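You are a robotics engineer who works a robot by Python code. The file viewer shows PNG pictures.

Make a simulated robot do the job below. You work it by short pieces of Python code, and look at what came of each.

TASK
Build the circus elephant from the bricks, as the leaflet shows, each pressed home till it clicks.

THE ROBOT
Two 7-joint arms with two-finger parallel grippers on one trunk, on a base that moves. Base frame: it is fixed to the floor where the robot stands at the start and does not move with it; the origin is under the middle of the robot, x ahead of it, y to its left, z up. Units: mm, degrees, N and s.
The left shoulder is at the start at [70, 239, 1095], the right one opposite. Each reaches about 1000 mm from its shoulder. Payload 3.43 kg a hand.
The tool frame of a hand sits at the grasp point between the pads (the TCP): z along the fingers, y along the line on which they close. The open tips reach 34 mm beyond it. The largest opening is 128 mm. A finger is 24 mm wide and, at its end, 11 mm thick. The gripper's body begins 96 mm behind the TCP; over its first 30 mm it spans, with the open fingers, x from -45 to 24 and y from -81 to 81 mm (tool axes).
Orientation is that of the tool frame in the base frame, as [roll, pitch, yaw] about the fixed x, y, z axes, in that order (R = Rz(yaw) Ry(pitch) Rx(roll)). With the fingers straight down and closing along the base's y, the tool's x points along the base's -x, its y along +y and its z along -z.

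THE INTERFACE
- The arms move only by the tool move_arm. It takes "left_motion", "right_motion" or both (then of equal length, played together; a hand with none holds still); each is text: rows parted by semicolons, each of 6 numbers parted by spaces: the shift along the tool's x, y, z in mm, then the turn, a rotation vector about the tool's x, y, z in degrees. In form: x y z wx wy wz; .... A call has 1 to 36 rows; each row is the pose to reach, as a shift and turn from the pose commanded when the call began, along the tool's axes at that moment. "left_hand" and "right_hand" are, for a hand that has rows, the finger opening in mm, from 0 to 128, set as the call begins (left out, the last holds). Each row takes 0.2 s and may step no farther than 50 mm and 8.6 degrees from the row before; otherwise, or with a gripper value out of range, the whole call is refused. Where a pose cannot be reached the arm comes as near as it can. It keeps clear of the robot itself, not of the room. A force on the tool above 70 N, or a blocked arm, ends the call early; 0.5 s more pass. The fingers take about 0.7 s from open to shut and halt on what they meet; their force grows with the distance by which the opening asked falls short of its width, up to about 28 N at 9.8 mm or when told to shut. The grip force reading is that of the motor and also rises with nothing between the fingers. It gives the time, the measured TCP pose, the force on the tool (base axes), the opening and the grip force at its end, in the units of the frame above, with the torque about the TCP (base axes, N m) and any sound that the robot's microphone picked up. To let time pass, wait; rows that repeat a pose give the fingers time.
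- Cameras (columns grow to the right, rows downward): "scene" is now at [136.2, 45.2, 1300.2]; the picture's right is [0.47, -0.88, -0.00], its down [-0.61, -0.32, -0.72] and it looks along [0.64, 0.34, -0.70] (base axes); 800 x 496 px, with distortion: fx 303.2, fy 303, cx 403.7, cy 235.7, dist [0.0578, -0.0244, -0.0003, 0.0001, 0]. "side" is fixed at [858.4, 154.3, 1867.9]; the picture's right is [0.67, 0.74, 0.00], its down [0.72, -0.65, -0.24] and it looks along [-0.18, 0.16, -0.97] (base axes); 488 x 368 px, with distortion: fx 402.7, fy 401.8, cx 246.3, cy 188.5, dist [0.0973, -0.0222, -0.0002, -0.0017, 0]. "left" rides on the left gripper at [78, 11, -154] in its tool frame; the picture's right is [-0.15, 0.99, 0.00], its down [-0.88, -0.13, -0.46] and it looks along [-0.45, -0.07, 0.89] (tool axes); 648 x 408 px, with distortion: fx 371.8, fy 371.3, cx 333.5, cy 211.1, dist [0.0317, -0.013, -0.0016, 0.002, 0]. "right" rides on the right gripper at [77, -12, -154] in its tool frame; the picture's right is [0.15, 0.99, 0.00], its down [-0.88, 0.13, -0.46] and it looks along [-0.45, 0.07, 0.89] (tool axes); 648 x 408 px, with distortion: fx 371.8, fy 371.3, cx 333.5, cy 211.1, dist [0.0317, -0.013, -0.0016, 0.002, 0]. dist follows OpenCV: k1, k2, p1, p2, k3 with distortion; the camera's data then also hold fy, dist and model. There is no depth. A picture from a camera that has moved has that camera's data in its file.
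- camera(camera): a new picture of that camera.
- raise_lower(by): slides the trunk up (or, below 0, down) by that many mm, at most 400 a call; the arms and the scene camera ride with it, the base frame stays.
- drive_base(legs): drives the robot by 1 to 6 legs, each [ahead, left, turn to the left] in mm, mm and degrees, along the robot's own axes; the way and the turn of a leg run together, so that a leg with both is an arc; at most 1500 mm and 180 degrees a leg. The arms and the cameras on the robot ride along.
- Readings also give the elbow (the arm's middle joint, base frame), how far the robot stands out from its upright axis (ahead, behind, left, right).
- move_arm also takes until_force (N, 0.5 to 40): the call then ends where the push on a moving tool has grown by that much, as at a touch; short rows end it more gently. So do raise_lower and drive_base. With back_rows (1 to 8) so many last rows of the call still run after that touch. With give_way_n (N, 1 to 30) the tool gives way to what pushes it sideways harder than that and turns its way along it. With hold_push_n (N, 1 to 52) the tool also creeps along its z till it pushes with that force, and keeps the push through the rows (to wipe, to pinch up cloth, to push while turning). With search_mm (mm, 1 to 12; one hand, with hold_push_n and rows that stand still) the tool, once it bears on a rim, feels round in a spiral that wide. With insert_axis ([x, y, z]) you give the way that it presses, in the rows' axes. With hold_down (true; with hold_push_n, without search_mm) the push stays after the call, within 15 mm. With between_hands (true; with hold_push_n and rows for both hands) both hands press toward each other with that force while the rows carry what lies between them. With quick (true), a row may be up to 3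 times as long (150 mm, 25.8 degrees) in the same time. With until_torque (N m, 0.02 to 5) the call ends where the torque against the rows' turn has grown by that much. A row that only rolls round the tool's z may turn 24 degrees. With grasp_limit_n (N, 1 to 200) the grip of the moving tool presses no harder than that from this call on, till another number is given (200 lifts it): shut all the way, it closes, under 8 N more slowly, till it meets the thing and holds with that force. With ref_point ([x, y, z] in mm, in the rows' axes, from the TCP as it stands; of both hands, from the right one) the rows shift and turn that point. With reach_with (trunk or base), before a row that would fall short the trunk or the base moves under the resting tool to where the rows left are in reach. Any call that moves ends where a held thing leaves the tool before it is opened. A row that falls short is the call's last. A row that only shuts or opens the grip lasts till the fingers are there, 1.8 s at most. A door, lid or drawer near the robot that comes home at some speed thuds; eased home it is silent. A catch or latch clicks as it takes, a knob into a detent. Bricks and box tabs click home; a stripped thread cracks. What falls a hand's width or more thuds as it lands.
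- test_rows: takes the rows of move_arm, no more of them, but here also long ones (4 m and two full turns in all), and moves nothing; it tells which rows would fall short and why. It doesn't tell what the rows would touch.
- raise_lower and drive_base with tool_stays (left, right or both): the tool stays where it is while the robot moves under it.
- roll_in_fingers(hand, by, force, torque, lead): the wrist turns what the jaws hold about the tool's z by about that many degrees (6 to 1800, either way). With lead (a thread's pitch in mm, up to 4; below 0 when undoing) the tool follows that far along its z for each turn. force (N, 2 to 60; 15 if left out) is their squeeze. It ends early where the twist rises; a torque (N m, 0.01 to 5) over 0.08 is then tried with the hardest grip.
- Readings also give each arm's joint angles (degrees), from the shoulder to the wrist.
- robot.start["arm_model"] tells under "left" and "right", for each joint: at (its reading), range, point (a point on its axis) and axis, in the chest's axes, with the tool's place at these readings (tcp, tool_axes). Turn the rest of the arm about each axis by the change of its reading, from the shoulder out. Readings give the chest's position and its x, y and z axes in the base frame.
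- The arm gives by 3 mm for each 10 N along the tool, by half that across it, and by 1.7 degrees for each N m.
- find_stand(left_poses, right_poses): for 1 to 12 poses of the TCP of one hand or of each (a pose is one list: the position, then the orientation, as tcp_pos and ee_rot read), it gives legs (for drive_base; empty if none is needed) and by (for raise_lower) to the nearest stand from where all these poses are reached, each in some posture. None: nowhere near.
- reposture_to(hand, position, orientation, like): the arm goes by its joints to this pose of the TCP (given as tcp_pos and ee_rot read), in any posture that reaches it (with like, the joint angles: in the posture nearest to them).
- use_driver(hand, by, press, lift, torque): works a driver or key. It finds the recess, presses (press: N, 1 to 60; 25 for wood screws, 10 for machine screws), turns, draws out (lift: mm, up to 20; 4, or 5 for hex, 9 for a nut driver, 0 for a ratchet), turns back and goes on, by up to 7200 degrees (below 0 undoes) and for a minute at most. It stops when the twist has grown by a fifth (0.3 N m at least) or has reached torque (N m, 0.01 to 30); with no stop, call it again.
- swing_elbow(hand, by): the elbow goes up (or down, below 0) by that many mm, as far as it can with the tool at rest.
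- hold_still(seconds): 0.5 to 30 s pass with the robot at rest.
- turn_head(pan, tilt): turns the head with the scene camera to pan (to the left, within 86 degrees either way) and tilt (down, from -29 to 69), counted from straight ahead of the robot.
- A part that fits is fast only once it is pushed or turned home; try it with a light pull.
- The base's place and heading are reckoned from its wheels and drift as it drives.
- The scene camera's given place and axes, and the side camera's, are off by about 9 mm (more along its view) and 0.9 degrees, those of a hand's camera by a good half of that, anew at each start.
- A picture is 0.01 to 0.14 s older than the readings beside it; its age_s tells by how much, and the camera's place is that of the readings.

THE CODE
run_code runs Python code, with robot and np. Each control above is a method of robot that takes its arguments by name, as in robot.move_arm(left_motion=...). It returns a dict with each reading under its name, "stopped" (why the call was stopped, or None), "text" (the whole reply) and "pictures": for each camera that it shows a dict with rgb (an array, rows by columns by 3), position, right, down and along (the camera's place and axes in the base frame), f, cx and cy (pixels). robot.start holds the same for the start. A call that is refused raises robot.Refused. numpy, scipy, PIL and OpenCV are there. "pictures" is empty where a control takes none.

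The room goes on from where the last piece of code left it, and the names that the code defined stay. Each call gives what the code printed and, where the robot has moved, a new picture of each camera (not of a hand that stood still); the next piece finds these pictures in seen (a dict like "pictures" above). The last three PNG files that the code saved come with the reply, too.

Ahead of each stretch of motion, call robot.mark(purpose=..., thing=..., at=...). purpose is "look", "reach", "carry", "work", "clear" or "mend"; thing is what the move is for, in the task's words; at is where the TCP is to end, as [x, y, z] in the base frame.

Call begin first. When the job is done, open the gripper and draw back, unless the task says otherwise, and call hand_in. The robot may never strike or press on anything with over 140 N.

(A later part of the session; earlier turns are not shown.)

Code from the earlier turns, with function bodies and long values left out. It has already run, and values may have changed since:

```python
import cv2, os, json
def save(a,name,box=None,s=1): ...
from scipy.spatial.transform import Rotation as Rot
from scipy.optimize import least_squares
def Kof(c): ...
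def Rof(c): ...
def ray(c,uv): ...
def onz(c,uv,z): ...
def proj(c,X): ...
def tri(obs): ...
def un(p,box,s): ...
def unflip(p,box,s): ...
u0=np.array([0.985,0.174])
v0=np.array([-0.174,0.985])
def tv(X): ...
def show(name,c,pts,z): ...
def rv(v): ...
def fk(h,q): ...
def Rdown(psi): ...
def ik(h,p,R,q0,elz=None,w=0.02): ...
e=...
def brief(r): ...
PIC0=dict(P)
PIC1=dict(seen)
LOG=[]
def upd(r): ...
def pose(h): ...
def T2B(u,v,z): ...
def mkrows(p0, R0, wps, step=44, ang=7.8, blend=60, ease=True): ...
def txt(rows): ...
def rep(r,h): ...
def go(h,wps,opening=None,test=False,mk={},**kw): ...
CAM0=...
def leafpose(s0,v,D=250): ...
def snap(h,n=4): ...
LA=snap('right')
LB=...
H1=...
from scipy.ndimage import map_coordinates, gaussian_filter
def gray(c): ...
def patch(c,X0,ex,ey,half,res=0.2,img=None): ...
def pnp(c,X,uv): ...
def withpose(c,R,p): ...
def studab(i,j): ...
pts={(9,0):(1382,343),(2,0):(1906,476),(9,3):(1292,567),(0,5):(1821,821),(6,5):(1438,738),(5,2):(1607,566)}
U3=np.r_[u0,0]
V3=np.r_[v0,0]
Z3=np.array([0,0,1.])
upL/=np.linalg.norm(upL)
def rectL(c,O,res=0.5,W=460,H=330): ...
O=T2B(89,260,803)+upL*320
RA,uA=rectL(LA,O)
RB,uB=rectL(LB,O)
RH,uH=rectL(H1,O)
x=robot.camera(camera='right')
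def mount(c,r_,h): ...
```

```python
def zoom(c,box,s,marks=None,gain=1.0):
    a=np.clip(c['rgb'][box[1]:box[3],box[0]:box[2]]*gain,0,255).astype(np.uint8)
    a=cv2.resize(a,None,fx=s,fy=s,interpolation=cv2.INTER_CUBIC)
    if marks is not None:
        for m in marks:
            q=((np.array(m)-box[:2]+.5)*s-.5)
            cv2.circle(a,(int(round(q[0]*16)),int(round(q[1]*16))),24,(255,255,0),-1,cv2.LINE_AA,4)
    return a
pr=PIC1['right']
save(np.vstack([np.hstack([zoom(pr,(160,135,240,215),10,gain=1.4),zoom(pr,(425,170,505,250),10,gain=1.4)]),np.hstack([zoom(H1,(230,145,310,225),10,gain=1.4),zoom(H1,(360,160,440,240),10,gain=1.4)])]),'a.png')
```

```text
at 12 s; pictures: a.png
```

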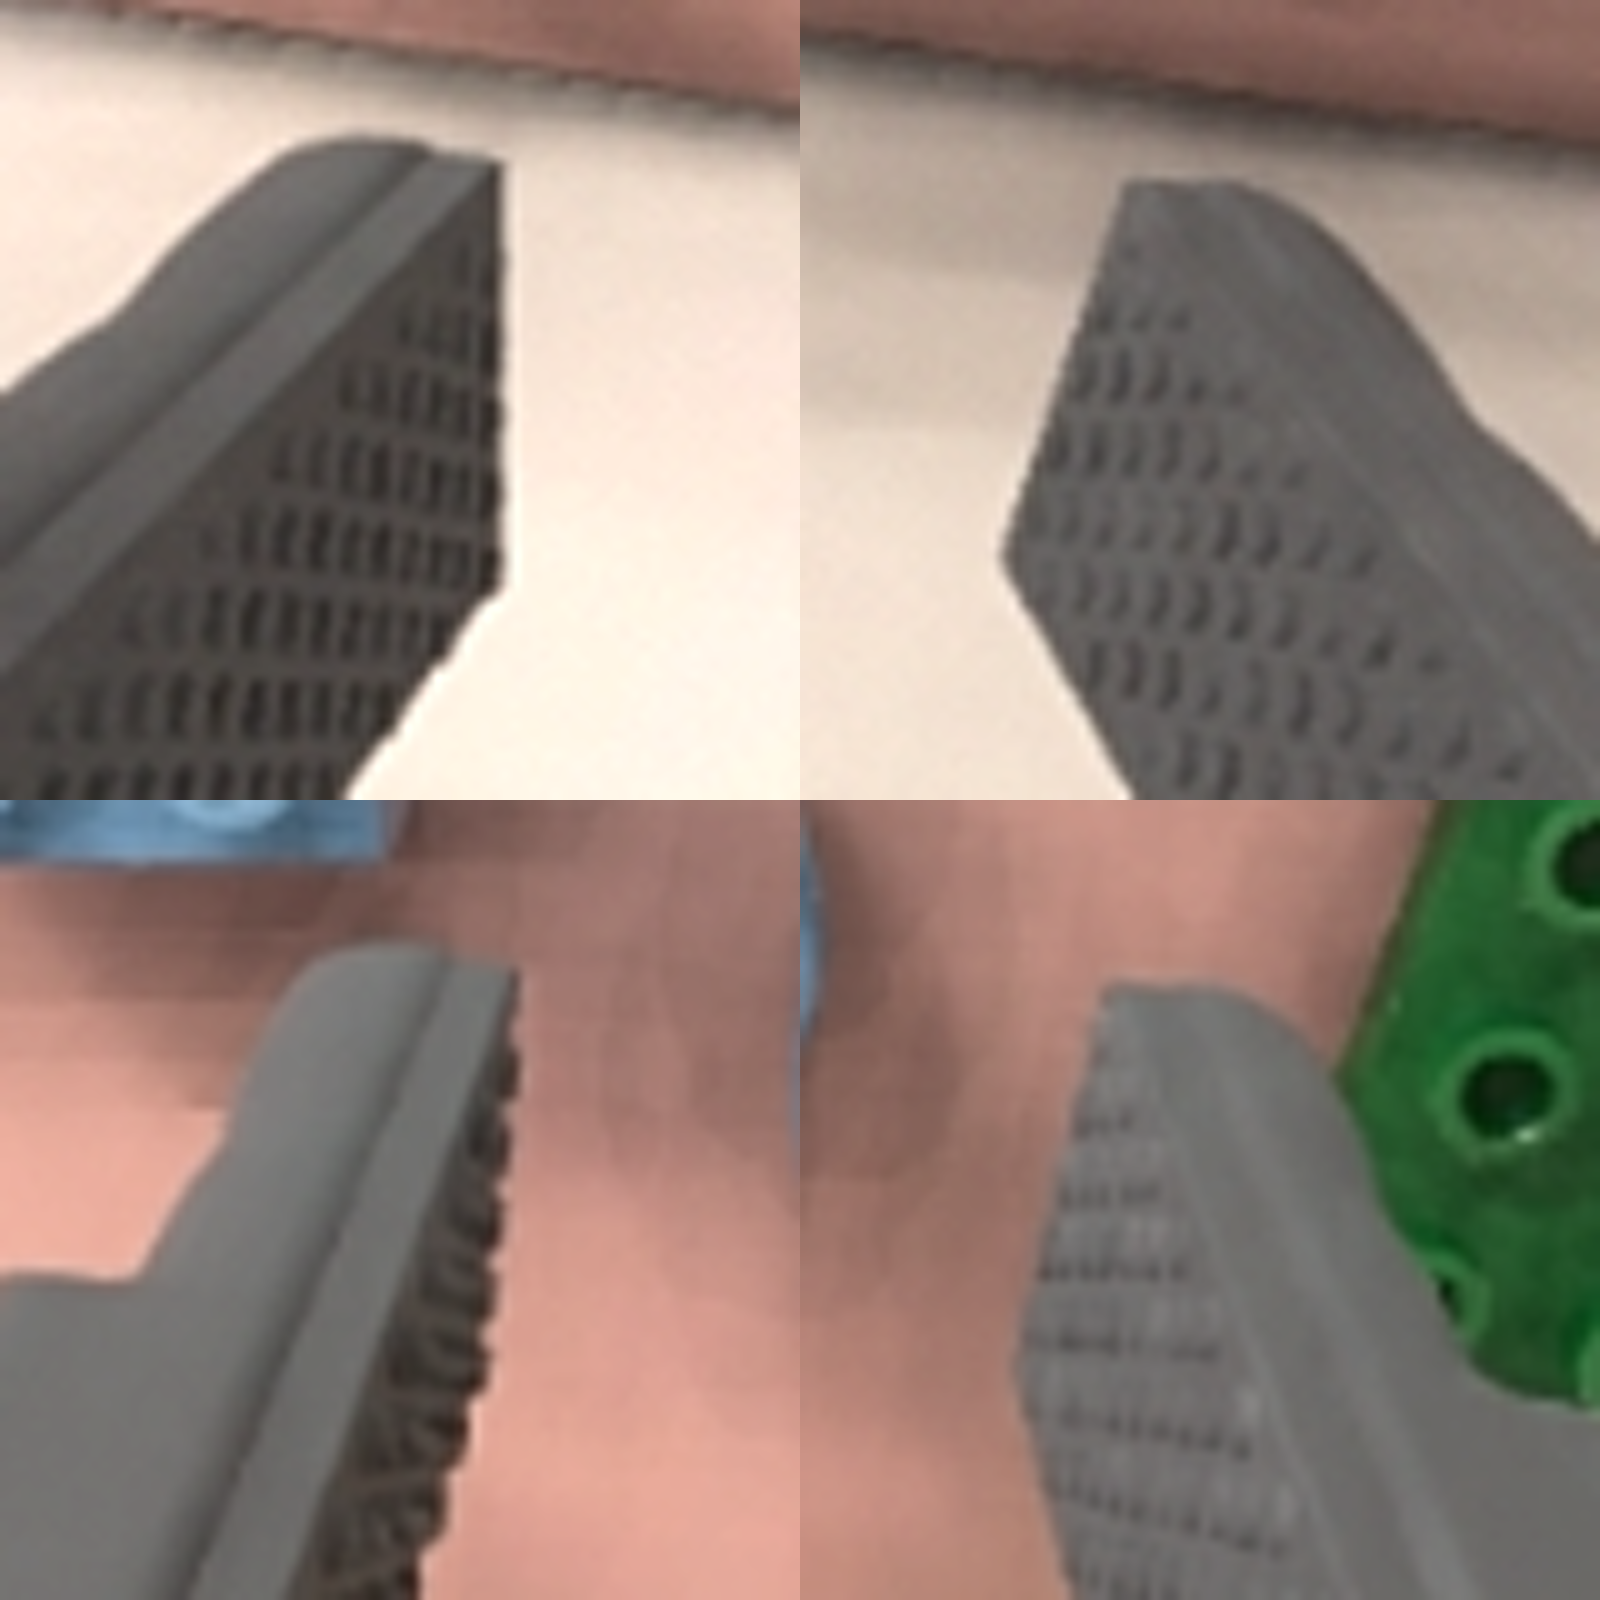

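```python
from scipy.signal import fftconvolve
from scipy.ndimage import spline_filter
def samp(c,uv):
    if 'gs' not in c: c['gs']=spline_filter(gray(c),3)
    return map_coordinates(c['gs'],[uv[...,1],uv[...,0]],order=3,mode='nearest',prefilter=False)
RIN,ROUT=3.0,4.75
def ringfit(c,X0,search=2.0,ex=np.array([1.,0,0]),ey=np.array([0,1.,0]),wo=0.5):
    res=0.2; half=6.4+search; a=np.arange(-half,half+res/2,res); gx,gy=np.meshgrid(a,a)
    Xs=X0+gx.reshape(-1,1)*ex+gy.reshape(-1,1)*ey
    uv=proj(c,Xs)
    if uv[:,0].min()<-4 or uv[:,0].max()>651 or uv[:,1].min()<-4 or uv[:,1].max()>411: return None,0
    im=samp(c,uv).reshape(gx.shape)
    dy,dx=np.gradient(gaussian_filter(im,1.0),res); m=np.hypot(dx,dy)+1e-6; k=1/np.sqrt(m+0.03); dx=dx*k;dy=dy*k
    b=np.arange(-6.4,6.4+res/2,res); tx,ty=np.meshgrid(b,b); r=np.hypot(tx,ty)+1e-9
    w=np.exp(-.5*((r-RIN)/.3)**2)/RIN-wo*np.exp(-.5*((r-ROUT)/.3)**2)/ROUT
    s=fftconvolve(dx,(w*tx/r)[::-1,::-1],'valid')+fftconvolve(dy,(w*ty/r)[::-1,::-1],'valid')
    s=s*res*res/4.7
    j,i=np.unravel_index(s.argmax(),s.shape)
    if i in(0,s.shape[1]-1) or j in(0,s.shape[0]-1): return None,0
    di=.5*(s[j,i-1]-s[j,i+1])/(s[j,i-1]-2*s[j,i]+s[j,i+1]); dj=.5*(s[j-1,i]-s[j+1,i])/(s[j-1,i]-2*s[j,i]+s[j+1,i])
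    X=X0+((i+di)*res-search)*ex+((j+dj)*res-search)*ey
    return proj(c,X),s[j,i]
Rc,pc=pnp(H1,[studab(*k) for k in pts],[un(p,(0,0),3) for p in pts.values()])
cp=withpose(H1,Rc,pc)
obs={}
for i in range(10):
    for j in range(6):
        uv,s=ringfit(cp,studab(i,j))
        if uv is not None and s>0.35: obs[(i,j)]=(uv,s)
Rc,pc=pnp(H1,[studab(*k) for k in obs],[v[0] for v in obs.values()]);cp=withpose(H1,Rc,pc)
e={k:np.linalg.norm(proj(cp,studab(*k))-v[0]) for k,v in obs.items()}
print(len(obs),np.round(sorted(e.values()),2), np.round([v[1] for v in obs.values()],2))
H1obs={k:v[0] for k,v in obs.items() if e[k]<0.5}
Rc,pc=pnp(H1,[studab(*k) for k in H1obs],list(H1obs.values()));cp=withpose(H1,Rc,pc)
print(pc, Rot.from_matrix(Rof(H1)@Rc.T).as_euler('xyz',degrees=True))
pa=np.mean([patch(cp,studab(*k),np.array([1.,0,0]),np.array([0,1.,0]),8,0.1) for k in H1obs],0)
rr=np.hypot(*np.meshgrid(np.arange(-8,8.05,.1),np.arange(-8,8.05,.1)))
print([(round(r_,1),round(pa[np.abs(rr-r_)<.1].mean(),2)) for r_ in np.arange(2,6,.2)])
# leaflet matches
def matches(Ra,ua,Rb,ub,ptsA,hw=14,sr=16):
    out=[]
    ga=cv2.cvtColor(Ra,cv2.COLOR_RGB2GRAY).astype(np.float32);gb=cv2.cvtColor(Rb,cv2.COLOR_RGB2GRAY).astype(np.float32)
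    for x,y in ptsA:
        t=ga[y-hw:y+hw+1,x-hw:x+hw+1]; w=gb[y-hw-sr:y+hw+sr+1,x-hw-sr:x+hw+sr+1]
        s=cv2.matchTemplate(w,t,cv2.TM_CCOEFF_NORMED); j,i=np.unravel_index(s.argmax(),s.shape)
        if s[j,i]<.85 or i in(0,2*sr) or j in(0,2*sr): continue
        di=.5*(s[j,i-1]-s[j,i+1])/(s[j,i-1]-2*s[j,i]+s[j,i+1]); dj=.5*(s[j-1,i]-s[j+1,i])/(s[j-1,i]-2*s[j,i]+s[j+1,i])
        X=x+i+di-sr;Y=y+j+dj-sr
        out.append((ua[y,x].astype(float),np.array([map_coordinates(ub[...,k],[[Y],[X]],order=1)[0] for k in(0,1)],float)))
    return out
mAB=matches(RA,uA,RB,uB,[(300,155),(310,185),(350,185),(370,165),(352,210),(400,245),(425,210),(270,215),(365,280),(335,283),(425,280),(457,278),(575,280),(630,280),(545,283),(830,283),(597,195),(555,215),(510,200),(590,245),(485,222),(445,263),(598,220)])
mHB=matches(RH,uH,RB,uB,[(720,535),(758,545),(758,568),(805,545),(680,568),(660,560),(700,585),(745,585),(805,595),(785,580),(665,545),(300,555),(440,590),(365,560),(400,555),(330,560),(420,570)],hw=12,sr=12)
print(len(mAB),len(mHB))
```

```text
Traceback (most recent call last):
  File "code15", line 31, in <module>
    Rc,pc=pnp(H1,[studab(*k) for k in obs],[v[0] for v in obs.values()]);cp=withpose(H1,Rc,pc)
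          ~~~^^^^^^^^^^^^^^^^^^^^^^^^^^^^^^^^^^^^^^^^^^^^^^^^^^^^^^^^^^^
  File "code11", line 13, in pnp
    ok,rvec,tvec=cv2.solvePnP(np.array(X,float),np.array(uv,float),Kof(c),np.array(c['dist']),flags=cv2.SOLVEPNP_IPPE if np.ptp(np.array(X)[:,2])<1e-6 else cv2.SOLVEPNP_SQPNP)
                                                                                                                                ~~~~~~~~~~~^^^^^
IndexError: too many indices for array: array is 1-dimensional, but 2 were indexed
at 12 s; pictures: none, as the robot has not moved
```

```python
pts[(5,2)]=pts.pop((5,3))
Rc,pc=pnp(H1,[studab(*k) for k in pts],[un(p,(0,0),3) for p in pts.values()])
cp=withpose(H1,Rc,pc); print(pc,[proj(cp,studab(*k))-un(p,(0,0),3) for k,p in pts.items()])
obs={}
for i in range(10):
    for j in range(6):
        uv,s=ringfit(cp,studab(i,j))
        if uv is not None and s>0.2: obs[(i,j)]=(uv,s)
print(np.round([v[1] for v in obs.values()],2))
Rc,pc=pnp(H1,[studab(*k) for k in obs],[v[0] for v in obs.values()]);cp=withpose(H1,Rc,pc)
e={k:np.linalg.norm(proj(cp,studab(*k))-v[0]) for k,v in obs.items()}
print(len(obs),np.round(sorted(e.values()),2))
H1obs={k:v[0] for k,v in obs.items() if e[k]<0.5}
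Rc,pc=pnp(H1,[studab(*k) for k in H1obs],list(H1obs.values()));cp=withpose(H1,Rc,pc)
print(pc, Rot.from_matrix(Rof(H1)@Rc.T).as_euler('xyz',degrees=True))
pa=np.mean([patch(cp,studab(*k),np.array([1.,0,0]),np.array([0,1.,0]),8,0.1) for k in H1obs],0)
rr=np.hypot(*np.meshgrid(np.arange(-8,8.05,.1),np.arange(-8,8.05,.1)))
print([(float(round(r_,1)),float(round(pa[np.abs(rr-r_)<.1].mean(),2))) for r_ in np.arange(2,6,.2)])
def matches(Ra,ua,Rb,ub,ptsA,hw=14,sr=16):
    out=[]
    ga=cv2.cvtColor(Ra,cv2.COLOR_RGB2GRAY).astype(np.float32);gb=cv2.cvtColor(Rb,cv2.COLOR_RGB2GRAY).astype(np.float32)
    for x,y in ptsA:
        t=ga[y-hw:y+hw+1,x-hw:x+hw+1]; w=gb[y-hw-sr:y+hw+sr+1,x-hw-sr:x+hw+sr+1]
        s=cv2.matchTemplate(w,t,cv2.TM_CCOEFF_NORMED); j,i=np.unravel_index(s.argmax(),s.shape)
        if s[j,i]<.85 or i in(0,2*sr) or j in(0,2*sr): continue
        di=.5*(s[j,i-1]-s[j,i+1])/(s[j,i-1]-2*s[j,i]+s[j,i+1]); dj=.5*(s[j-1,i]-s[j+1,i])/(s[j-1,i]-2*s[j,i]+s[j+1,i])
        X=x+i+di-sr;Y=y+j+dj-sr
        out.append((ua[y,x].astype(float),np.array([map_coordinates(ub[...,k],[[Y],[X]],order=1)[0] for k in(0,1)],float)))
    return out
mAB=matches(RA,uA,RB,uB,[(300,155),(310,185),(350,185),(370,165),(352,210),(400,245),(425,210),(270,215),(365,280),(335,283),(425,280),(457,278),(575,280),(630,280),(545,283),(830,283),(597,195),(555,215),(510,200),(590,245),(485,222),(445,263),(598,220)])
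mHB=matches(RH,uH,RB,uB,[(720,535),(758,545),(758,568),(805,545),(680,568),(660,560),(700,585),(745,585),(805,595),(785,580),(665,545),(300,555),(440,590),(365,560),(400,555),(330,560),(420,570)],hw=12,sr=12)
print(len(mAB),len(mHB))
```

```text
[ -68.72 -155.73  216.51] [array([0.07, 0.12]), array([ 0.02, -0.02]), array([-0.36, -0.08]), array([-0.14,  0.09]), array([ 0.42, -0.04]), array([ 0.  , -0.07])]
[0.77 0.78 0.96 0.95 0.92 0.91 0.95 0.94 0.93 0.92 0.92 0.97 0.97 0.93 0.9  0.97 0.95 0.94 0.95 0.91 0.92 0.9  0.94 0.95 0.97 0.96 0.94 0.96 0.92 0.96 0.95
 0.93 0.93 0.93 0.94 0.89 0.91 0.96 0.93 0.88 0.63 0.9  0.96 0.9  0.87 0.84 0.9  0.9  0.91 0.84 0.24]
51 [0.01 0.02 0.02 0.03 0.03 0.04 0.04 0.04 0.04 0.04 0.04 0.04 0.04 0.05 0.05 0.05 0.05 0.05 0.05 0.06 0.06 0.06 0.06 0.07 0.07 0.08 0.08 0.08 0.08 0.08 0.08
 0.08 0.08 0.08 0.08 0.08 0.08 0.08 0.09 0.09 0.09 0.09 0.1  0.11 0.11 0.11 0.11 0.11 0.13 0.13 0.16]
[ -68.37 -155.27  217.94] [-0.11 -0.4  10.17]
[(2.0, 3.7), (2.2, 3.75), (2.4, 3.84), (2.6, 3.97), (2.8, 4.13), (3.0, 4.28), (3.2, 4.41), (3.4, 4.49), (3.6, 4.53), (3.8, 4.54), (4.0, 4.52), (4.2, 4.49), (4.4, 4.44), (4.6, 4.38), (4.8, 4.32), (5.0, 4.26), (5.2, 4.23), (5.4, 4.22), (5.6, 4.21), (5.8, 4.22)]
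23 16
at 12 s; pictures: none, as the robot has not moved
```

```python
RIN,ROUT=2.87,4.7
fing=[((1,-1,127.8),un((502,163),(160,135),10)),((-1,-1,127.8),un((503,588),(160,135),10)),((1,1,127.8),un((327,180),(425,170),10)),((-1,1,127.8),un((202,560),(425,170),10)),
      ((1,-1,55.7),un((519,171),(230,145),10)),((1,1,55.7),un((305,186),(360,160),10)),((-1,1,55.7),un((213,565),(360,160),10))]
# nominal mount = mean of given
views=[LA,LB,H1]
t_n=np.array([77,-12,-154.]); R_n=CAM0['right'][1]@rv(np.radians([.19,-.17,.07]))
def toolcam(c,tm,Rm): return withpose(c,Rm,tm)
def resid(x,ret=False):
    tm=t_n+x[:3]; Rm=R_n@rv(np.radians(x[3:6]))
    w,b,pitch=x[6:9]; pl=x[9:13]
    r=[x[:3]/4,x[3:6]/.5,[(w-12)/1,(b-.5)/.5]]
    cams=[]
    for k,c in enumerate(views):
        d=x[13+6*k:19+6*k]
        R=c['R']@rv(np.radians(d[3:])); p=c['tcp']+d[:3]
        r+= [d[:3]/1.0,d[3:]/.12,(p+R@t_n-c['position'])/1.0,Rot.from_matrix((R@R_n).T@Rof(c)).as_rotvec(degrees=True)/.12]
        cams.append(withpose(c,R@Rm,p+R@tm))
    ct=toolcam(H1,tm,Rm)
    fr=np.concatenate([proj(ct,np.array([s[0]*w,s[1]*(s[2]/2+b),34]))-uv for s,uv in fing]); r.append(fr/.5)
    Rp=rv([0,0,np.radians(pl[3])])
    X=np.array([studab(*k) for k in H1obs])*pitch/16@Rp.T+pl[:3]
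    sr=(proj(cams[2],X)-np.array(list(H1obs.values()))).ravel(); r.append(sr/.2)
    O_=T2B(89,0,803)+x[31]*np.cross(V3,upL); n=rv(np.radians([x[32],x[33],0]))@np.cross(V3,upL)
    lr=[]
    for (ca,cb,m) in((cams[0],cams[1],mAB),(cams[2],cams[1],mHB)):
        d=ray(ca,[a for a,_ in m]); t=((O_-ca['position'])@n)/(d@n); Xs=ca['position']+d*t[:,None]
        lr.append((proj(cb,Xs)-np.array([b_ for _,b_ in m])).ravel())
    lr=np.concatenate(lr); r.append(lr/.3)
    if ret: return fr,sr,lr,cams,tm,Rm
    return np.concatenate(r)
x0=np.zeros(34);x0[6:13]=[12,.5,16,497,291,817,10]
s=least_squares(resid,x0,loss='soft_l1'); x=s.x
fr,sr,lr,cams,tm,Rm=resid(x,True); sd_=np.sqrt(np.diag(np.linalg.inv(s.jac.T@s.jac)))
print(x[:13],'\n',sd_[:13],'\n',x[13:31].reshape(3,6),x[31:]);print(fr,sr.std(),lr.std(),tm)
```

```text
[  0.92  -0.31   6.34   0.35   0.36  -0.35  11.62   0.66  18.03 502.05 316.4  782.46  10.61] 
 [      0.54       0.45       0.86       0.11       0.12       0.1        0.16       0.25  136332.59  328794.7  1407482.19 1857440.79       0.14] 
 [[ 0.42  0.04  1.31  0.06  0.05 -0.02]
 [ 0.31  0.35  0.29  0.05  0.07  0.  ]
 [ 0.57  0.55  0.24 -0.04 -0.1   0.02]] [-2.11  0.85  1.48]
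[ 0.21  0.33 -0.12 -0.48  0.   -0.17 -0.25 -0.1  -0.05  0.17  0.23 -0.4  -0.01  0.62] 0.054661252407327734 0.10735101081793852 [  77.92  -12.31 -147.66]
at 12 s; pictures: none, as the robot has not moved
```

```python
MNT={'right':(tm.copy(),Rm.copy())}
def cal(c):
    t,R=MNT[c['hand']]; gray(c)
    if 'gs' not in c: c['gs']=spline_filter(c['g'],3)
    return withpose(c,c['R']@R,c['tcp']+c['R']@t)
def Rz(a): return rv([0,0,np.radians(a)])
def grid(na,nb): return np.array([[(a-(na-1)/2)*16,(b-(nb-1)/2)*16,0] for a in range(na) for b in range(nb)])
def fitpart(c,G,X0,yaw0,zs=1.0,search=2.5,thr=0.3,verbose=True,tilt=False,R0=np.eye(3),wo=.5):
    # G: stud tops in part frame; c: calibrated camera
    X=np.array(X0,float); x=np.r_[X,yaw0,0,0]
    def RR(x): return R0@rv(np.radians([x[4],x[5],0]))@Rz(x[3])
    for it in range(3):
        ob=[]
        for g in G:
            uv,s=ringfit(c,x[:3]+RR(x)@g,search if it==0 else 1.2,ex=RR(x)[:,0],ey=RR(x)[:,1],wo=wo)
            if uv is not None and s>thr: ob.append((g,uv,s))
        if not ob: print('no studs'); return None
        Gs=np.array([o[0] for o in ob]);UV=np.array([o[1] for o in ob])
        def f(y): return np.r_[(proj(c,y[:3]+Gs@RR(y).T)-UV).ravel()/.1,((y[:3]-X)@R0[:,2])/zs,(y[3]-yaw0)/60,y[4:]/(tilt if tilt else 1e-3)]
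        x=least_squares(f,x,loss='soft_l1').x
    e=np.linalg.norm(proj(c,x[:3]+Gs@RR(x).T)-UV,axis=1)
    if verbose: print('fit n=%d/%d'%(len(ob),len(G)),x if tilt else x[:4],'err max %.2f med %.2f'%(e.max(),np.median(e)),'score min %.2f'%min(o[2] for o in ob))
    return {'p':x[:3],'yaw':x[3],'R':RR(x),'uv':UV,'G':Gs,'e':e}
def findpart(c,G,X0,yaw0,rad=14,dyaw=20,wo=.5):
    # coarse search on the plane of the stud tops
    res=.4; half=rad+np.abs(G[:,:2]).max()*1.3+12; a=np.arange(-half,half,res); gx,gy=np.meshgrid(a,a)
    uv=proj(c,np.c_[X0[0]+gx.ravel(),X0[1]+gy.ravel(),np.full(gx.size,X0[2])])
    im=samp(c,uv).reshape(gx.shape)
    dy,dx=np.gradient(gaussian_filter(im,.7),res); m=np.hypot(dx,dy); k=1/np.sqrt(m+0.03); dx*=k;dy*=k
    b=np.arange(-6.4,6.41,res); tx,ty=np.meshgrid(b,b); r=np.hypot(tx,ty)+1e-9
    w=np.exp(-.5*((r-RIN)/.4)**2)/RIN-wo*np.exp(-.5*((r-ROUT)/.4)**2)/ROUT
    s=fftconvolve(dx,(w*tx/r)[::-1,::-1],'same')+fftconvolve(dy,(w*ty/r)[::-1,::-1],'same')
    o=np.arange(-rad,rad+.01,res); ox,oy=np.meshgrid(o,o); best=(-1e9,)
    for yw in yaw0+np.arange(-dyaw,dyaw+.1,1.0):
        g=G@Rz(yw).T; tot=sum(map_coordinates(s,[(oy+q[1]+half)/res,(ox+q[0]+half)/res],order=1) for q in g)
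        j=np.unravel_index(tot.argmax(),tot.shape)
        if tot[j]>best[0]: best=(tot[j],np.array([X0[0]+ox[j],X0[1]+oy[j],X0[2]]),yw)
    return best[1],best[2]
c=cal(H1)
PL=fitpart(c,grid(6,10),[503,292,810.2],10.5,zs=10,search=4)
X,y=findpart(c,grid(6,2),onz(c,(226,63),823),20,rad=6); f6=fitpart(c,grid(6,2),X,y,zs=10)
X,y=findpart(c,grid(2,2),onz(c,(336,177),823),16); fr_=fitpart(c,grid(2,2),X,y,zs=10)
X,y=findpart(c,grid(4,1),onz(c,(168,256),823),16); fs=fitpart(c,grid(4,1),X,y,zs=10)
def overlay(c,segs,box,s,gain=1.0,col=(255,255,0)):
    a=zoom(c,box,s,gain=gain)
    for L in segs:
        q=((proj(c,np.array(L))-box[:2]+.5)*s-.5)
        cv2.polylines(a,[np.round(q*16).astype(np.int32)],False,col,1,cv2.LINE_AA,4)
    return a
def circ(X,r,R=np.eye(3)): t=np.linspace(0,2*np.pi,40); return X+np.c_[r*np.cos(t),r*np.sin(t),0*t]@R.T
def boxl(X,R,la,lb,z0,z1):
    q=np.array([[1,1],[1,-1],[-1,-1],[-1,1],[1,1]])*[la/2,lb/2]
    top=X+np.c_[q,np.full(5,z0)]@R.T; bot=X+np.c_[q,np.full(5,z1)]@R.T
    return [top,bot]+[[top[i],bot[i]] for i in range(4)]
segs=boxl(PL['p'],PL['R'],95.8,159.8,-4.5,-10.9)+boxl(f6['p'],f6['R'],95.8,31.8,-4.5,-23.7)+[circ(fr_['p']-[0,0,4.5],15.9),circ(fr_['p']-[0,0,23.7],15.9)]
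save(overlay(c,segs,(180,60,500,230),6),'a.png')
```

```text
no studs
fit n=8/12 [497.4   88.31 822.9   25.56] err max 0.11 med 0.04 score min 0.99
fit n=4/4 [530.55 164.93 822.74  16.64] err max 0.09 med 0.06 score min 0.90
fit n=4/4 [628.66  88.89 822.33  12.11] err max 0.19 med 0.08 score min 0.58
Traceback (most recent call last):
  File "code18", line 56, in <module>
    segs=boxl(PL['p'],PL['R'],95.8,159.8,-4.5,-10.9)+boxl(f6['p'],f6['R'],95.8,31.8,-4.5,-23.7)+[circ(fr_['p']-[0,0,4.5],15.9),circ(fr_['p']-[0,0,23.7],15.9)]
              ~~^^^^^
TypeError: 'NoneType' object is not subscriptable
at 12 s; pictures: none, as the robot has not moved
```

```python
X=c['position']-Rz(10.6)@pc; print(X)
PL=fitpart(c,grid(6,10),X,10.6,zs=10,search=3)
segs=boxl(PL['p'],PL['R'],95.8,159.8,-4.5,-10.9)+boxl(f6['p'],f6['R'],95.8,31.8,-4.5,-23.7)+[circ(fr_['p']-[0,0,4.5],15.9),circ(fr_['p']-[0,0,23.7],15.9)]
save(overlay(c,segs,(180,80,500,220),6),'a.png')
```

```text
[496.88 295.01 810.11]
fit n=50/60 [496.44 294.88 809.65  10.63] err max 0.20 med 0.07 score min 0.69
at 12 s; pictures: a.png
```

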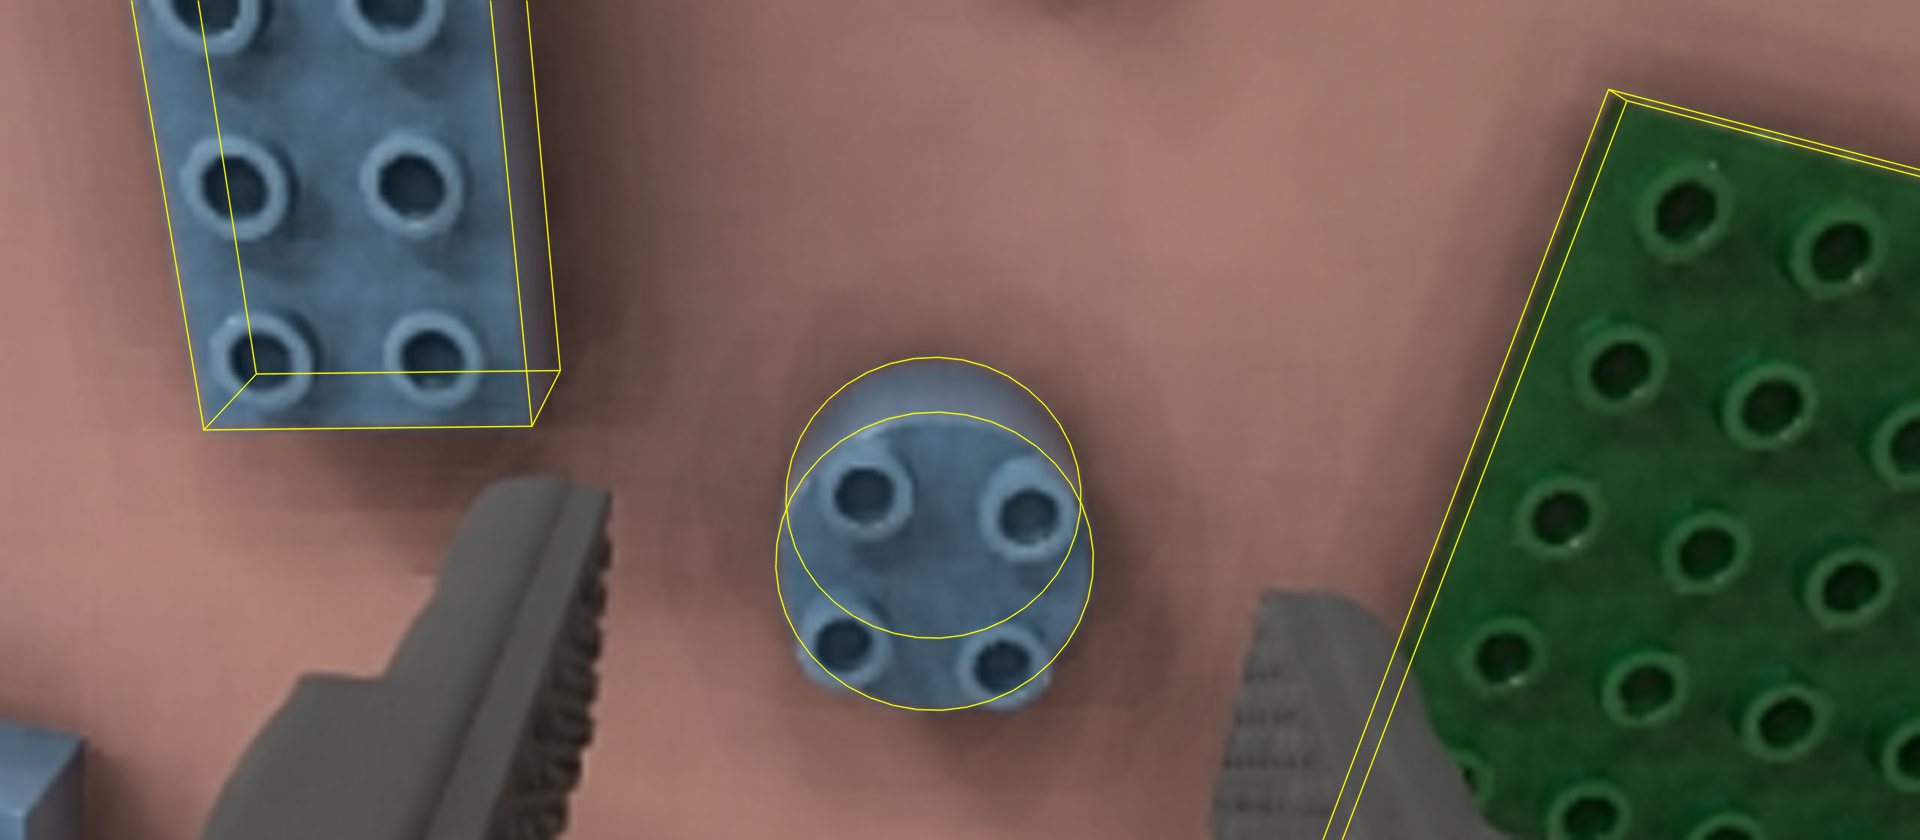

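```python
ZT=799.2
def grip(h,opening,**kw):
    r=upd(robot.move_arm(**{h+'_motion':'0 0 0 0 0 0',h+'_hand':opening},**kw)); rep(r,h); LOG.append(r); return r
pg=np.r_[fr_['p'][:2],fr_['p'][2]-23.7+8+34]
robot.mark(purpose='reach',thing='first round light-blue leg brick',at=list(pg))
p0,R0=pose('right')
Rg=Rdown(180+fr_['yaw'])
r=go('right',[(pg+[0,0,22],Rg,8),(pg,Rg)],opening=44,mk=dict(step=22))
c1=cal(snap('right')); f=fitpart(c1,grid(2,2),fr_['p'],fr_['yaw'],zs=5)
print('in tool',c1['R'].T@(f['p']-c1['tcp']))
fitpart(c1,grid(6,10),PL['p'],PL['yaw'],zs=5)
r=grip('right',0)
c2=cal(snap('right')); f=fitpart(c2,grid(2,2),fr_['p'],fr_['yaw'],zs=5)
print('in tool',c2['R'].T@(f['p']-c2['tcp']))
```

```text
t 13.1 stop None | right [531.2, 163.8, 840.4] [-179.9, -0.2, -163.6] F [-0.1, -0.7, 0.0] T [-0.01, -0.02, 0.02] open 43.4 grip 0.0 q [  78.   23. -128.  132. -130.   69.  -65.] elb [ 146. -405. 1216.] chest z 1322.0
   >> right joints allow a turn about the tool's z of: [280.0, -120.0]
fit n=4/4 [530.37 164.35 822.6   16.75] err max 0.09 med 0.06 score min 0.85
in tool [ 0.57  0.79 17.8 ]
fit n=40/60 [496.42 294.37 809.26  10.57] err max 0.27 med 0.09 score min 0.32
t 13.7 stop None | right [530.9, 164.0, 840.8] [179.8, 0.2, -163.4] F [-0.7, 0.2, -0.2] T [0.02, -0.02, 0.02] open 30.1 grip 27.9 q [  78.   23. -128.  133. -130.   69.  -64.] elb [ 147. -408. 1221.] chest z 1321.9
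   >> right joints allow a turn about the tool's z of: [280.0, -120.0]
fit n=4/4 [530.89 164.05 822.36  16.97] err max 0.23 med 0.17 score min 0.66
in tool [ 0.06 -0.02 18.44]
at 14 s; pictures: scene, right, side
```

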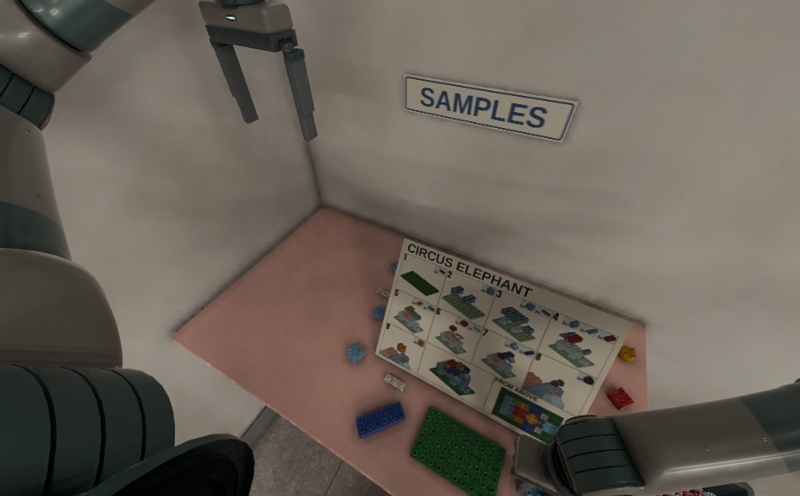

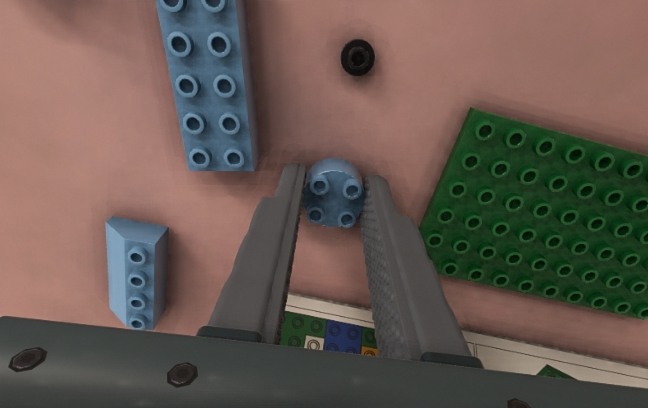

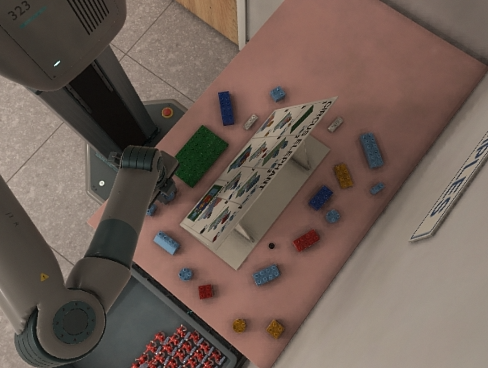

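```python
RT=np.diag([1.,-1,-1])   # part frame (z up) in tool axes at zero relative yaw
def site(ic,jc,ztop,PLx=None):
    # centre col ic,row jc ; ztop = height of the part's stud tops over the plate's stud tops
    PLx=PLx or PL
    return PLx['p']+Rz(PLx['yaw'])@np.array([(jc-2.5)*16,(4.5-ic)*16,ztop])
def inhand(c,G,p_t,yaw_t=0,tilt=3,zs=1.5,**k):
    ct=withpose(c,MNT[c['hand']][1],MNT[c['hand']][0])
    f=fitpart(ct,G,p_t,yaw_t,zs=zs,R0=RT,tilt=tilt,**k)
    return f
def toolfor(f,X,yaw,usetilt=False):
    # tool pose that puts the held part's stud-top centre at X with that yaw
    Rp=f['R'] if usetilt else RT@Rz(f['yaw'])
    R=Rz(yaw)@Rp.T
    return X-R@f['p'],R
HB=inhand(c2,grid(2,2),[0,0,18.4])
X=site(5.5,3.5,19.2+4.5+6)
pt,Rt=toolfor(HB,X,PL['yaw']+180)
p0,R0=pose('right')
robot.mark(purpose='carry',thing='first round light-blue leg brick',at=list(pt))
r=go('right',[(np.r_[p0[:2],pt[2]+12],R0,14),(pt+[0,0,12],Rt,14),(pt,Rt)],mk=dict(step=34))
c=cal(snap('right'))
HB=inhand(c,grid(2,2),HB['p'],HB['yaw'])
PLn=fitpart(c,grid(6,10),PL['p'],PL['yaw'],zs=5,thr=.6,tilt=1)
pt2,Rt2=toolfor(HB,site(5.5,3.5,19.2,PLn),PLn['yaw']+180)
print(pt2-c['tcp'],Rot.from_matrix(Rt2@c['R'].T).as_rotvec(degrees=True))
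```

```text
fit n=4/4 [-0.35  0.05 19.34  0.42 -0.21  1.53] err max 0.09 med 0.06 score min 0.66
t 15.4 stop None | right [514.3, 281.3, 859.6] [179.8, 0.1, -169.5] F [0.3, -0.5, -1.0] T [0.02, -0.03, 0.01] open 30.1 grip 28.1 q [  77.    7. -119.  124. -119.   73.  -56.] elb [ 167. -291. 1210.] chest z 1321.5
   >> right joints allow a turn about the tool's z of: [260.0, -140.0]
fit n=4/4 [-0.48  0.03 19.48  0.42  0.19  1.79] err max 0.08 med 0.07 score min 0.77
fit n=46/60 [496.17 293.85 809.8   10.73   0.19  -0.02] err max 0.38 med 0.07 score min 0.67
[  0.1   -0.31 -11.12] [-0.21  0.06 -0.19]
at 15 s; pictures: scene, right, side
```

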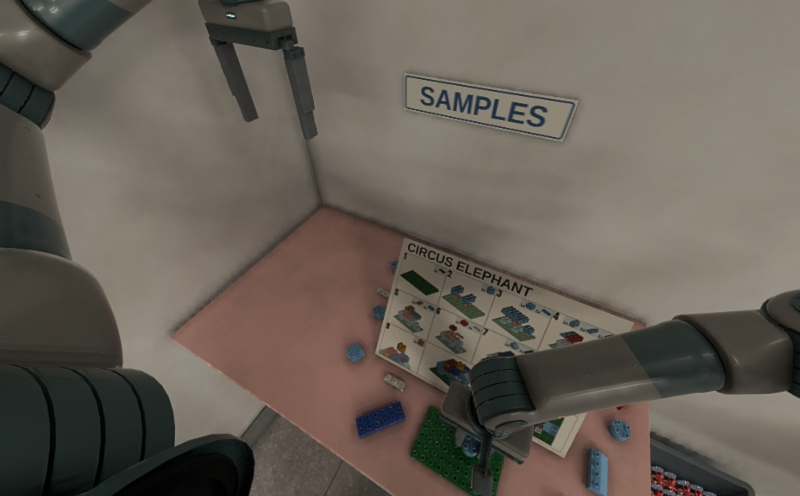

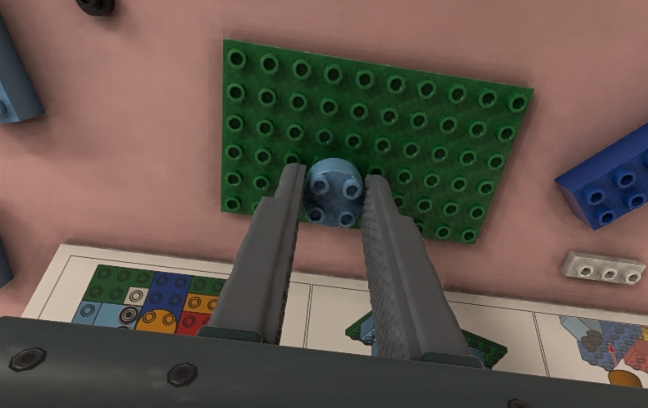

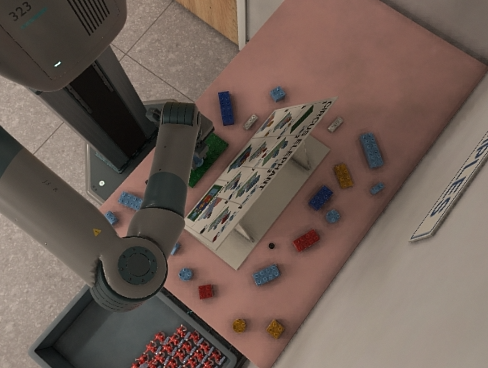

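```python
HB=inhand(c,grid(2,2),[0,0,18.4],HB['yaw'],tilt=False,zs=.2)
PLn=fitpart(c,grid(6,10),PL['p'],PL['yaw'],zs=5,thr=.6)
pt2,Rt2=toolfor(HB,site(5.5,3.5,19.2,PLn),PLn['yaw']+180)
print(pt2-c['tcp'])
def pressrows(h,pt,Rt,depths):
    p0,R0=pose(h); w=np.degrees(Rot.from_matrix(R0.T@Rt).as_rotvec())
    return np.array([np.r_[R0.T@(pt+[0,0,d]-p0),w] for d in depths])
rows=pressrows('right',pt2,Rt2,[8,6,4.5,3,1.5,0,-1.5,-3,-4.5,-6,-7.5])
robot.mark(purpose='work',thing='first round light-blue leg brick',at=list(pt2))
r=upd(robot.move_arm(right_motion=txt(rows),until_force=22)); rep(r,'right')
c=cal(snap('right'))
HB2=inhand(c,grid(2,2),[0,0,18.4],HB['yaw'],tilt=False,zs=2)
PLn=fitpart(c,grid(6,10),PL['p'],PL['yaw'],zs=5,thr=.6,tilt=1)
f=fitpart(c,grid(2,2),site(5.5,3.5,19.2,PLn),PLn['yaw'],zs=3)
print(f['p']-site(5.5,3.5,19.2,PLn))
```

```text
fit n=4/4 [ 0.01 -0.05 18.42  0.48] err max 0.23 med 0.16 score min 0.76
fit n=46/60 [496.15 293.86 809.88  10.7 ] err max 0.41 med 0.09 score min 0.67
[  0.53  -0.14 -12.1 ]
t 17.8 stop None | right [515.2, 281.5, 845.7] [-179.8, -0.1, -170.0] F [-1.3, -3.2, 21.3] T [-0.09, 0.04, -0.09] open 30.1 grip 28.3 q [  76.    7. -120.  122. -120.   72.  -56.] elb [ 165. -292. 1200.] chest z 1320.5
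   >> right joints allow a turn about the tool's z of: [260.0, -140.0]
   >> heard: click
fit n=4/4 [ 0.05 -0.04 18.27  0.45] err max 0.25 med 0.18 score min 0.79
fit n=45/60 [496.25 294.06 808.7   10.19  -0.11  -0.01] err max 0.59 med 0.07 score min 0.81
fit n=4/4 [515.17 281.39 827.36  10.49] err max 0.23 med 0.19 score min 0.79
[ 0.34  0.25 -0.53]
at 18 s; pictures: scene, right, side
```

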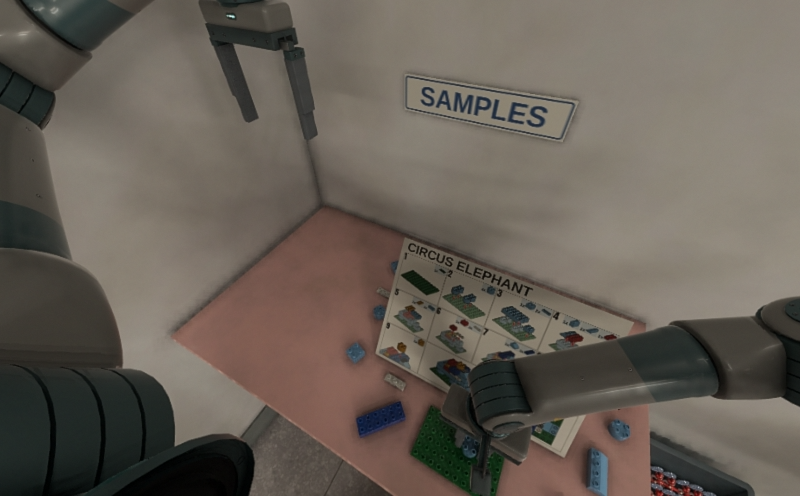

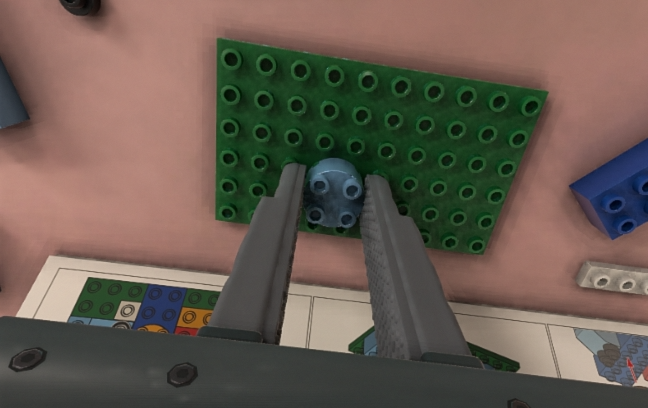

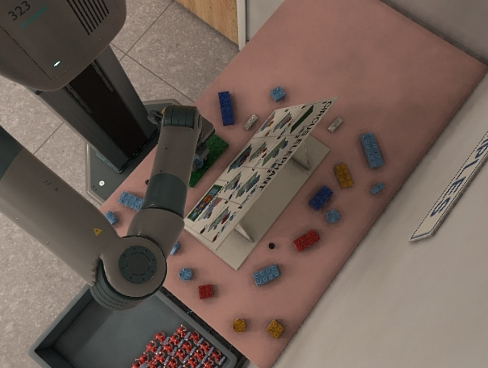

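```python
def tvz(X): return np.r_[tv(X),X[2]]
def onplane(c,uv,O_,n):
    d=ray(c,uv); t=((O_-c['position'])@n)/(d@n); r_=c['position']+d*t[:,None]
    return r_[0] if np.ndim(uv)==1 else r_
nL=rv(np.radians([x0_ for x0_ in (0.85,1.48,0)]))@np.cross(V3,upL); OL=T2B(89,0,803)-2.11*np.cross(V3,upL)
for nm,cc,uv in [('top right',cams[0],(67,212)),('right mid',cams[0],(65,40)),('bot right',cal(c),(50,256))]:
    print(nm,tvz(onplane(cc,uv,OL,nL)))
# bricks in the right camera's picture from above the leaflet
pr=dict(PIC1['right']); pr['hand']='right'; pr['tcp']=np.array([857.7,320.2,1265.6]); pr['R']=Rot.from_euler('xyz',[-180,-.1,-169.7],degrees=True).as_matrix(); pr=cal(pr)
BR={}
for k,G,uv,z,dy in [('yround',grid(2,2),(175,62),822.7,45),('ysq',grid(2,2),(208,117),822.7,45),('lb4',grid(4,2),(269,63),822.7,90),('red4',grid(4,2),(353,96),822.7,90),('round_b',grid(2,2),(410,116),822.7,45),('navy4',grid(4,2),(433,82),822.7,90),('yplate',grid(4,2),(484,98),809.9,90),('lb12',grid(2,1),(482,158),822.7,90),('lb6_b',grid(6,2),(547,120),822.7,90),('white_b',grid(3,1),(583,37),809.9,90),('black_b',grid(1,1),(317,45),809.9,0)]:
    X,y=findpart(pr,G,onz(pr,uv,z),10,rad=6,dyaw=dy); BR[k]=(X,y); print(k,tvz(X),y)
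print('wall',[tvz(onz(pr,p,799.2)) for p in [(156,135),(400,171),(640,203)]])
print('foot',[tvz(onz(pr,p,803)) for p in [(246,8),(528,53)]], 'struts',[tvz(onz(pr,p,805)) for p in [(305,10),(477,37)]])
p0c=dict(PIC0['right']); p0c['hand']='right'; p0c['tcp']=np.array([677.4,-8.6,1039.8]); p0c['R']=Rot.from_euler('xyz',[-179.9,0,179.9],degrees=True).as_matrix(); p0c=cal(p0c)
for k,G,uv,dy in [('round_r',grid(2,2),(393,171),45),('red22',grid(2,2),(389,225),45),('slope4',grid(4,1),(442,77),20),('yround',grid(2,2),(376,304),45)]:
    X,y=findpart(p0c,G,onz(p0c,uv,822.7),10,rad=6,dyaw=dy); print(k,tvz(X),y, X)
    if k in('round_r','red22'): BR[k]=(X,y)
print('slope4 now',tvz(fs['p']))
save(np.hstack([zoom(PIC0['scene'],(540,0,740,200),4,gain=1.5),zoom(PIC0['side'],(20,200,180,360),5,gain=1.5)]),'a.png')
```

```text
top right [ 239.82 -171.7  1065.04]
right mid [ 182.79 -172.33  966.29]
bot right [  88.64 -174.15  803.25]
yround [ 368.81 -270.65  822.7 ] 17.0
ysq [ 443.05 -221.6   822.7 ] 10.0
lb4 [ 347.06 -132.82  822.7 ] 73.0
red4 [374.57   0.3  822.7 ] 79.0
round_b [390.56  94.96 822.7 ] 0.0
navy4 [337.02 116.42 822.7 ] 96.0
yplate [348.6 206.8 809.9] -23.0
lb12 [438.25 231.35 822.7 ] 84.0
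lb6_b [365.49 310.68 822.7 ] -27.0
white_b [243.77 316.21 809.9 ] 96.0
black_b [312.04 -65.42 809.9 ] 10.0
wall [array([ 492.41, -310.64,  799.2 ]), array([489.48, 106.31, 799.2 ]), array([482.95, 545.45, 799.2 ])]
foot [array([ 282.69, -172.  ,  803.  ]), array([276.21, 248.64, 803.  ])] struts [array([271.57, -88.28, 805.  ]), array([266.89, 165.68, 805.  ])]
round_r [ 184.99 -264.43  822.7 ] 5.0 [725.72  62.88 822.7 ]
red22 [ 251.6  -265.24  822.7 ] -31.0 [791.44  73.67 822.7 ]
slope4 [  92.86 -225.71  822.7 ] 12.0 [628.28  84.98 822.7 ]
yround [ 367.39 -276.19  822.7 ] 17.0 [907.33  83.03 822.7 ]
slope4 now [  93.92 -221.92  822.33]
at 18 s; pictures: a.png
```

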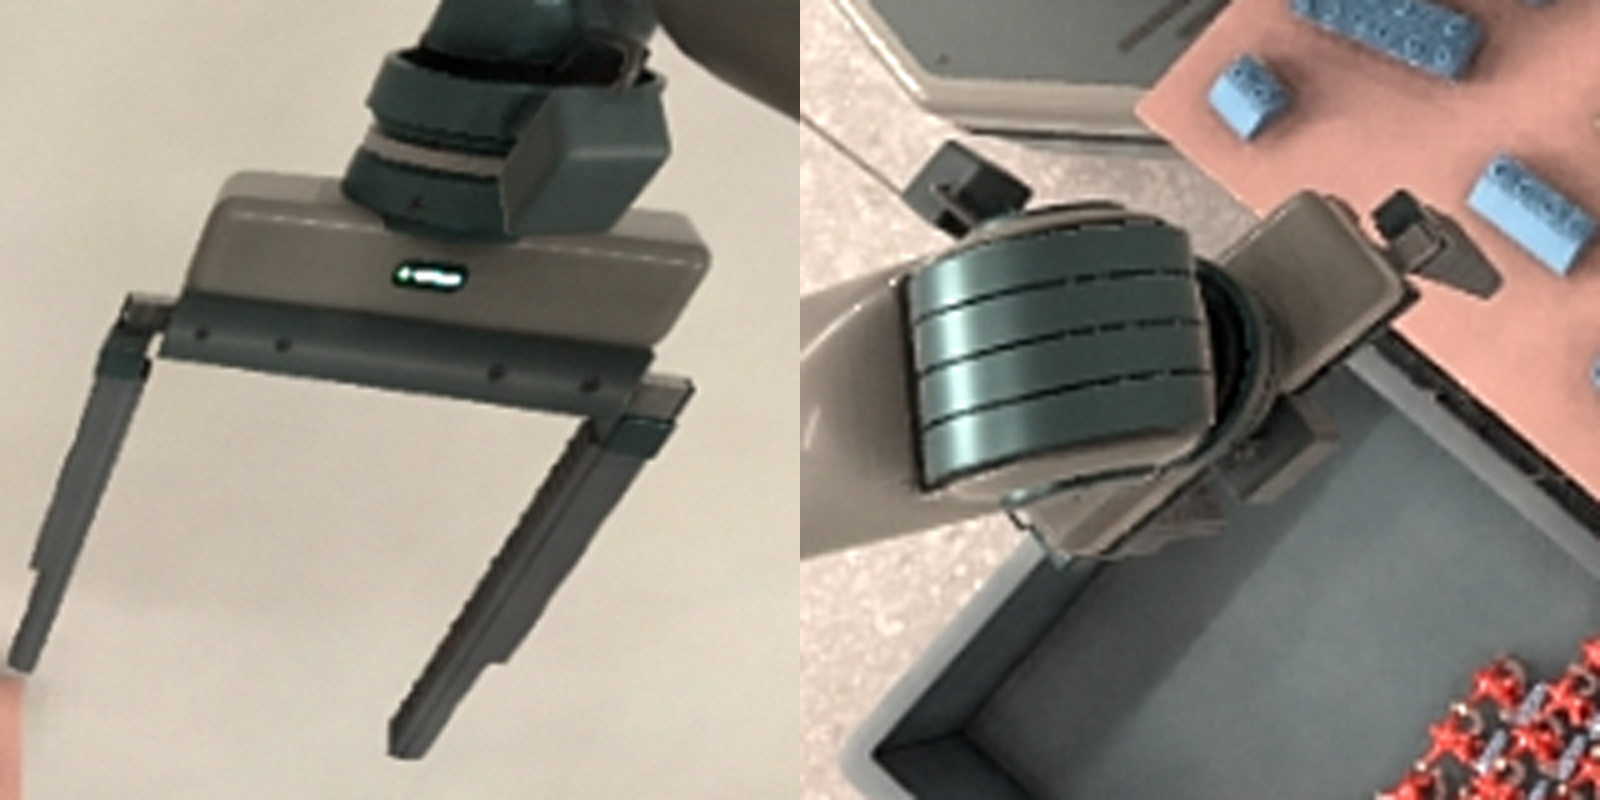

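```python
sc0=PIC0['scene']; tcp0=np.array([677.4,-8.6,1039.8])
for nm,p,xx in [('tipL',(22,668),12),('tipR',(405,757),12),('bodyTL',(215,212),20),('bodyTR',(708,255),20),('bodyBL',(183,290),20),('bodyBR',(668,343),20),('railL',(160,355),24),('railR',(625,418),24),('wristL',(342,190),0),('wristL2',(368,100),0),('wristR',(667,90),0),('bump',(670,160),30)]:
    X=onplane(sc0,un(p,(540,0),4),tcp0-[xx,0,0],np.array([1.,0,0])); print(nm,X-tcp0)
for nm,p,z in [('cam1',(150,140),1205),('cam2',(232,190),1205),('cam3',(103,190),1205),('mot',(538,437),1170),('mot2',(450,503),1170),('body',(510,192),1180),('body2',(608,288),1180),('w1',(112,265),1300),('w2',(128,490),1300),('w3',(410,420),1300),('w4',(390,235),1300)]:
    print(nm,onz(PIC0['side'],un(p,(20,200),5),z)-tcp0)
```

```text
tipL [-12.    55.05 -25.22]
tipR [-12.   -87.22 -26.22]
bodyTL [-20.    49.47 149.09]
bodyTR [-20.   -79.26 151.63]
bodyBL [-20.    49.94 126.03]
bodyBR [-20.   -82.76 127.99]
railL [-24.    49.26 106.65]
railR [-24.   -82.96 107.16]
wristL [  0.    15.89 154.3 ]
wristL2 [  0.    19.52 178.18]
wristR [  0.   -52.7  186.55]
bump [-30.   -56.01 175.01]
cam1 [-105.12   -7.85  165.2 ]
cam2 [-74.54   1.59 165.2 ]
cam3 [-101.53  -27.89  165.2 ]
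mot [ 46.02  18.48 130.2 ]
mot2 [ 43.46 -15.07 130.2 ]
body [-22.19  62.4  140.2 ]
body2 [ 25.13  66.75 140.2 ]
w1 [-42.44 -10.49 260.2 ]
w2 [  9.56 -40.95 260.2 ]
w3 [ 44.58  23.11 260.2 ]
w4 [  0.83  48.68 260.2 ]
at 18 s; pictures: none, as the robot has not moved
```

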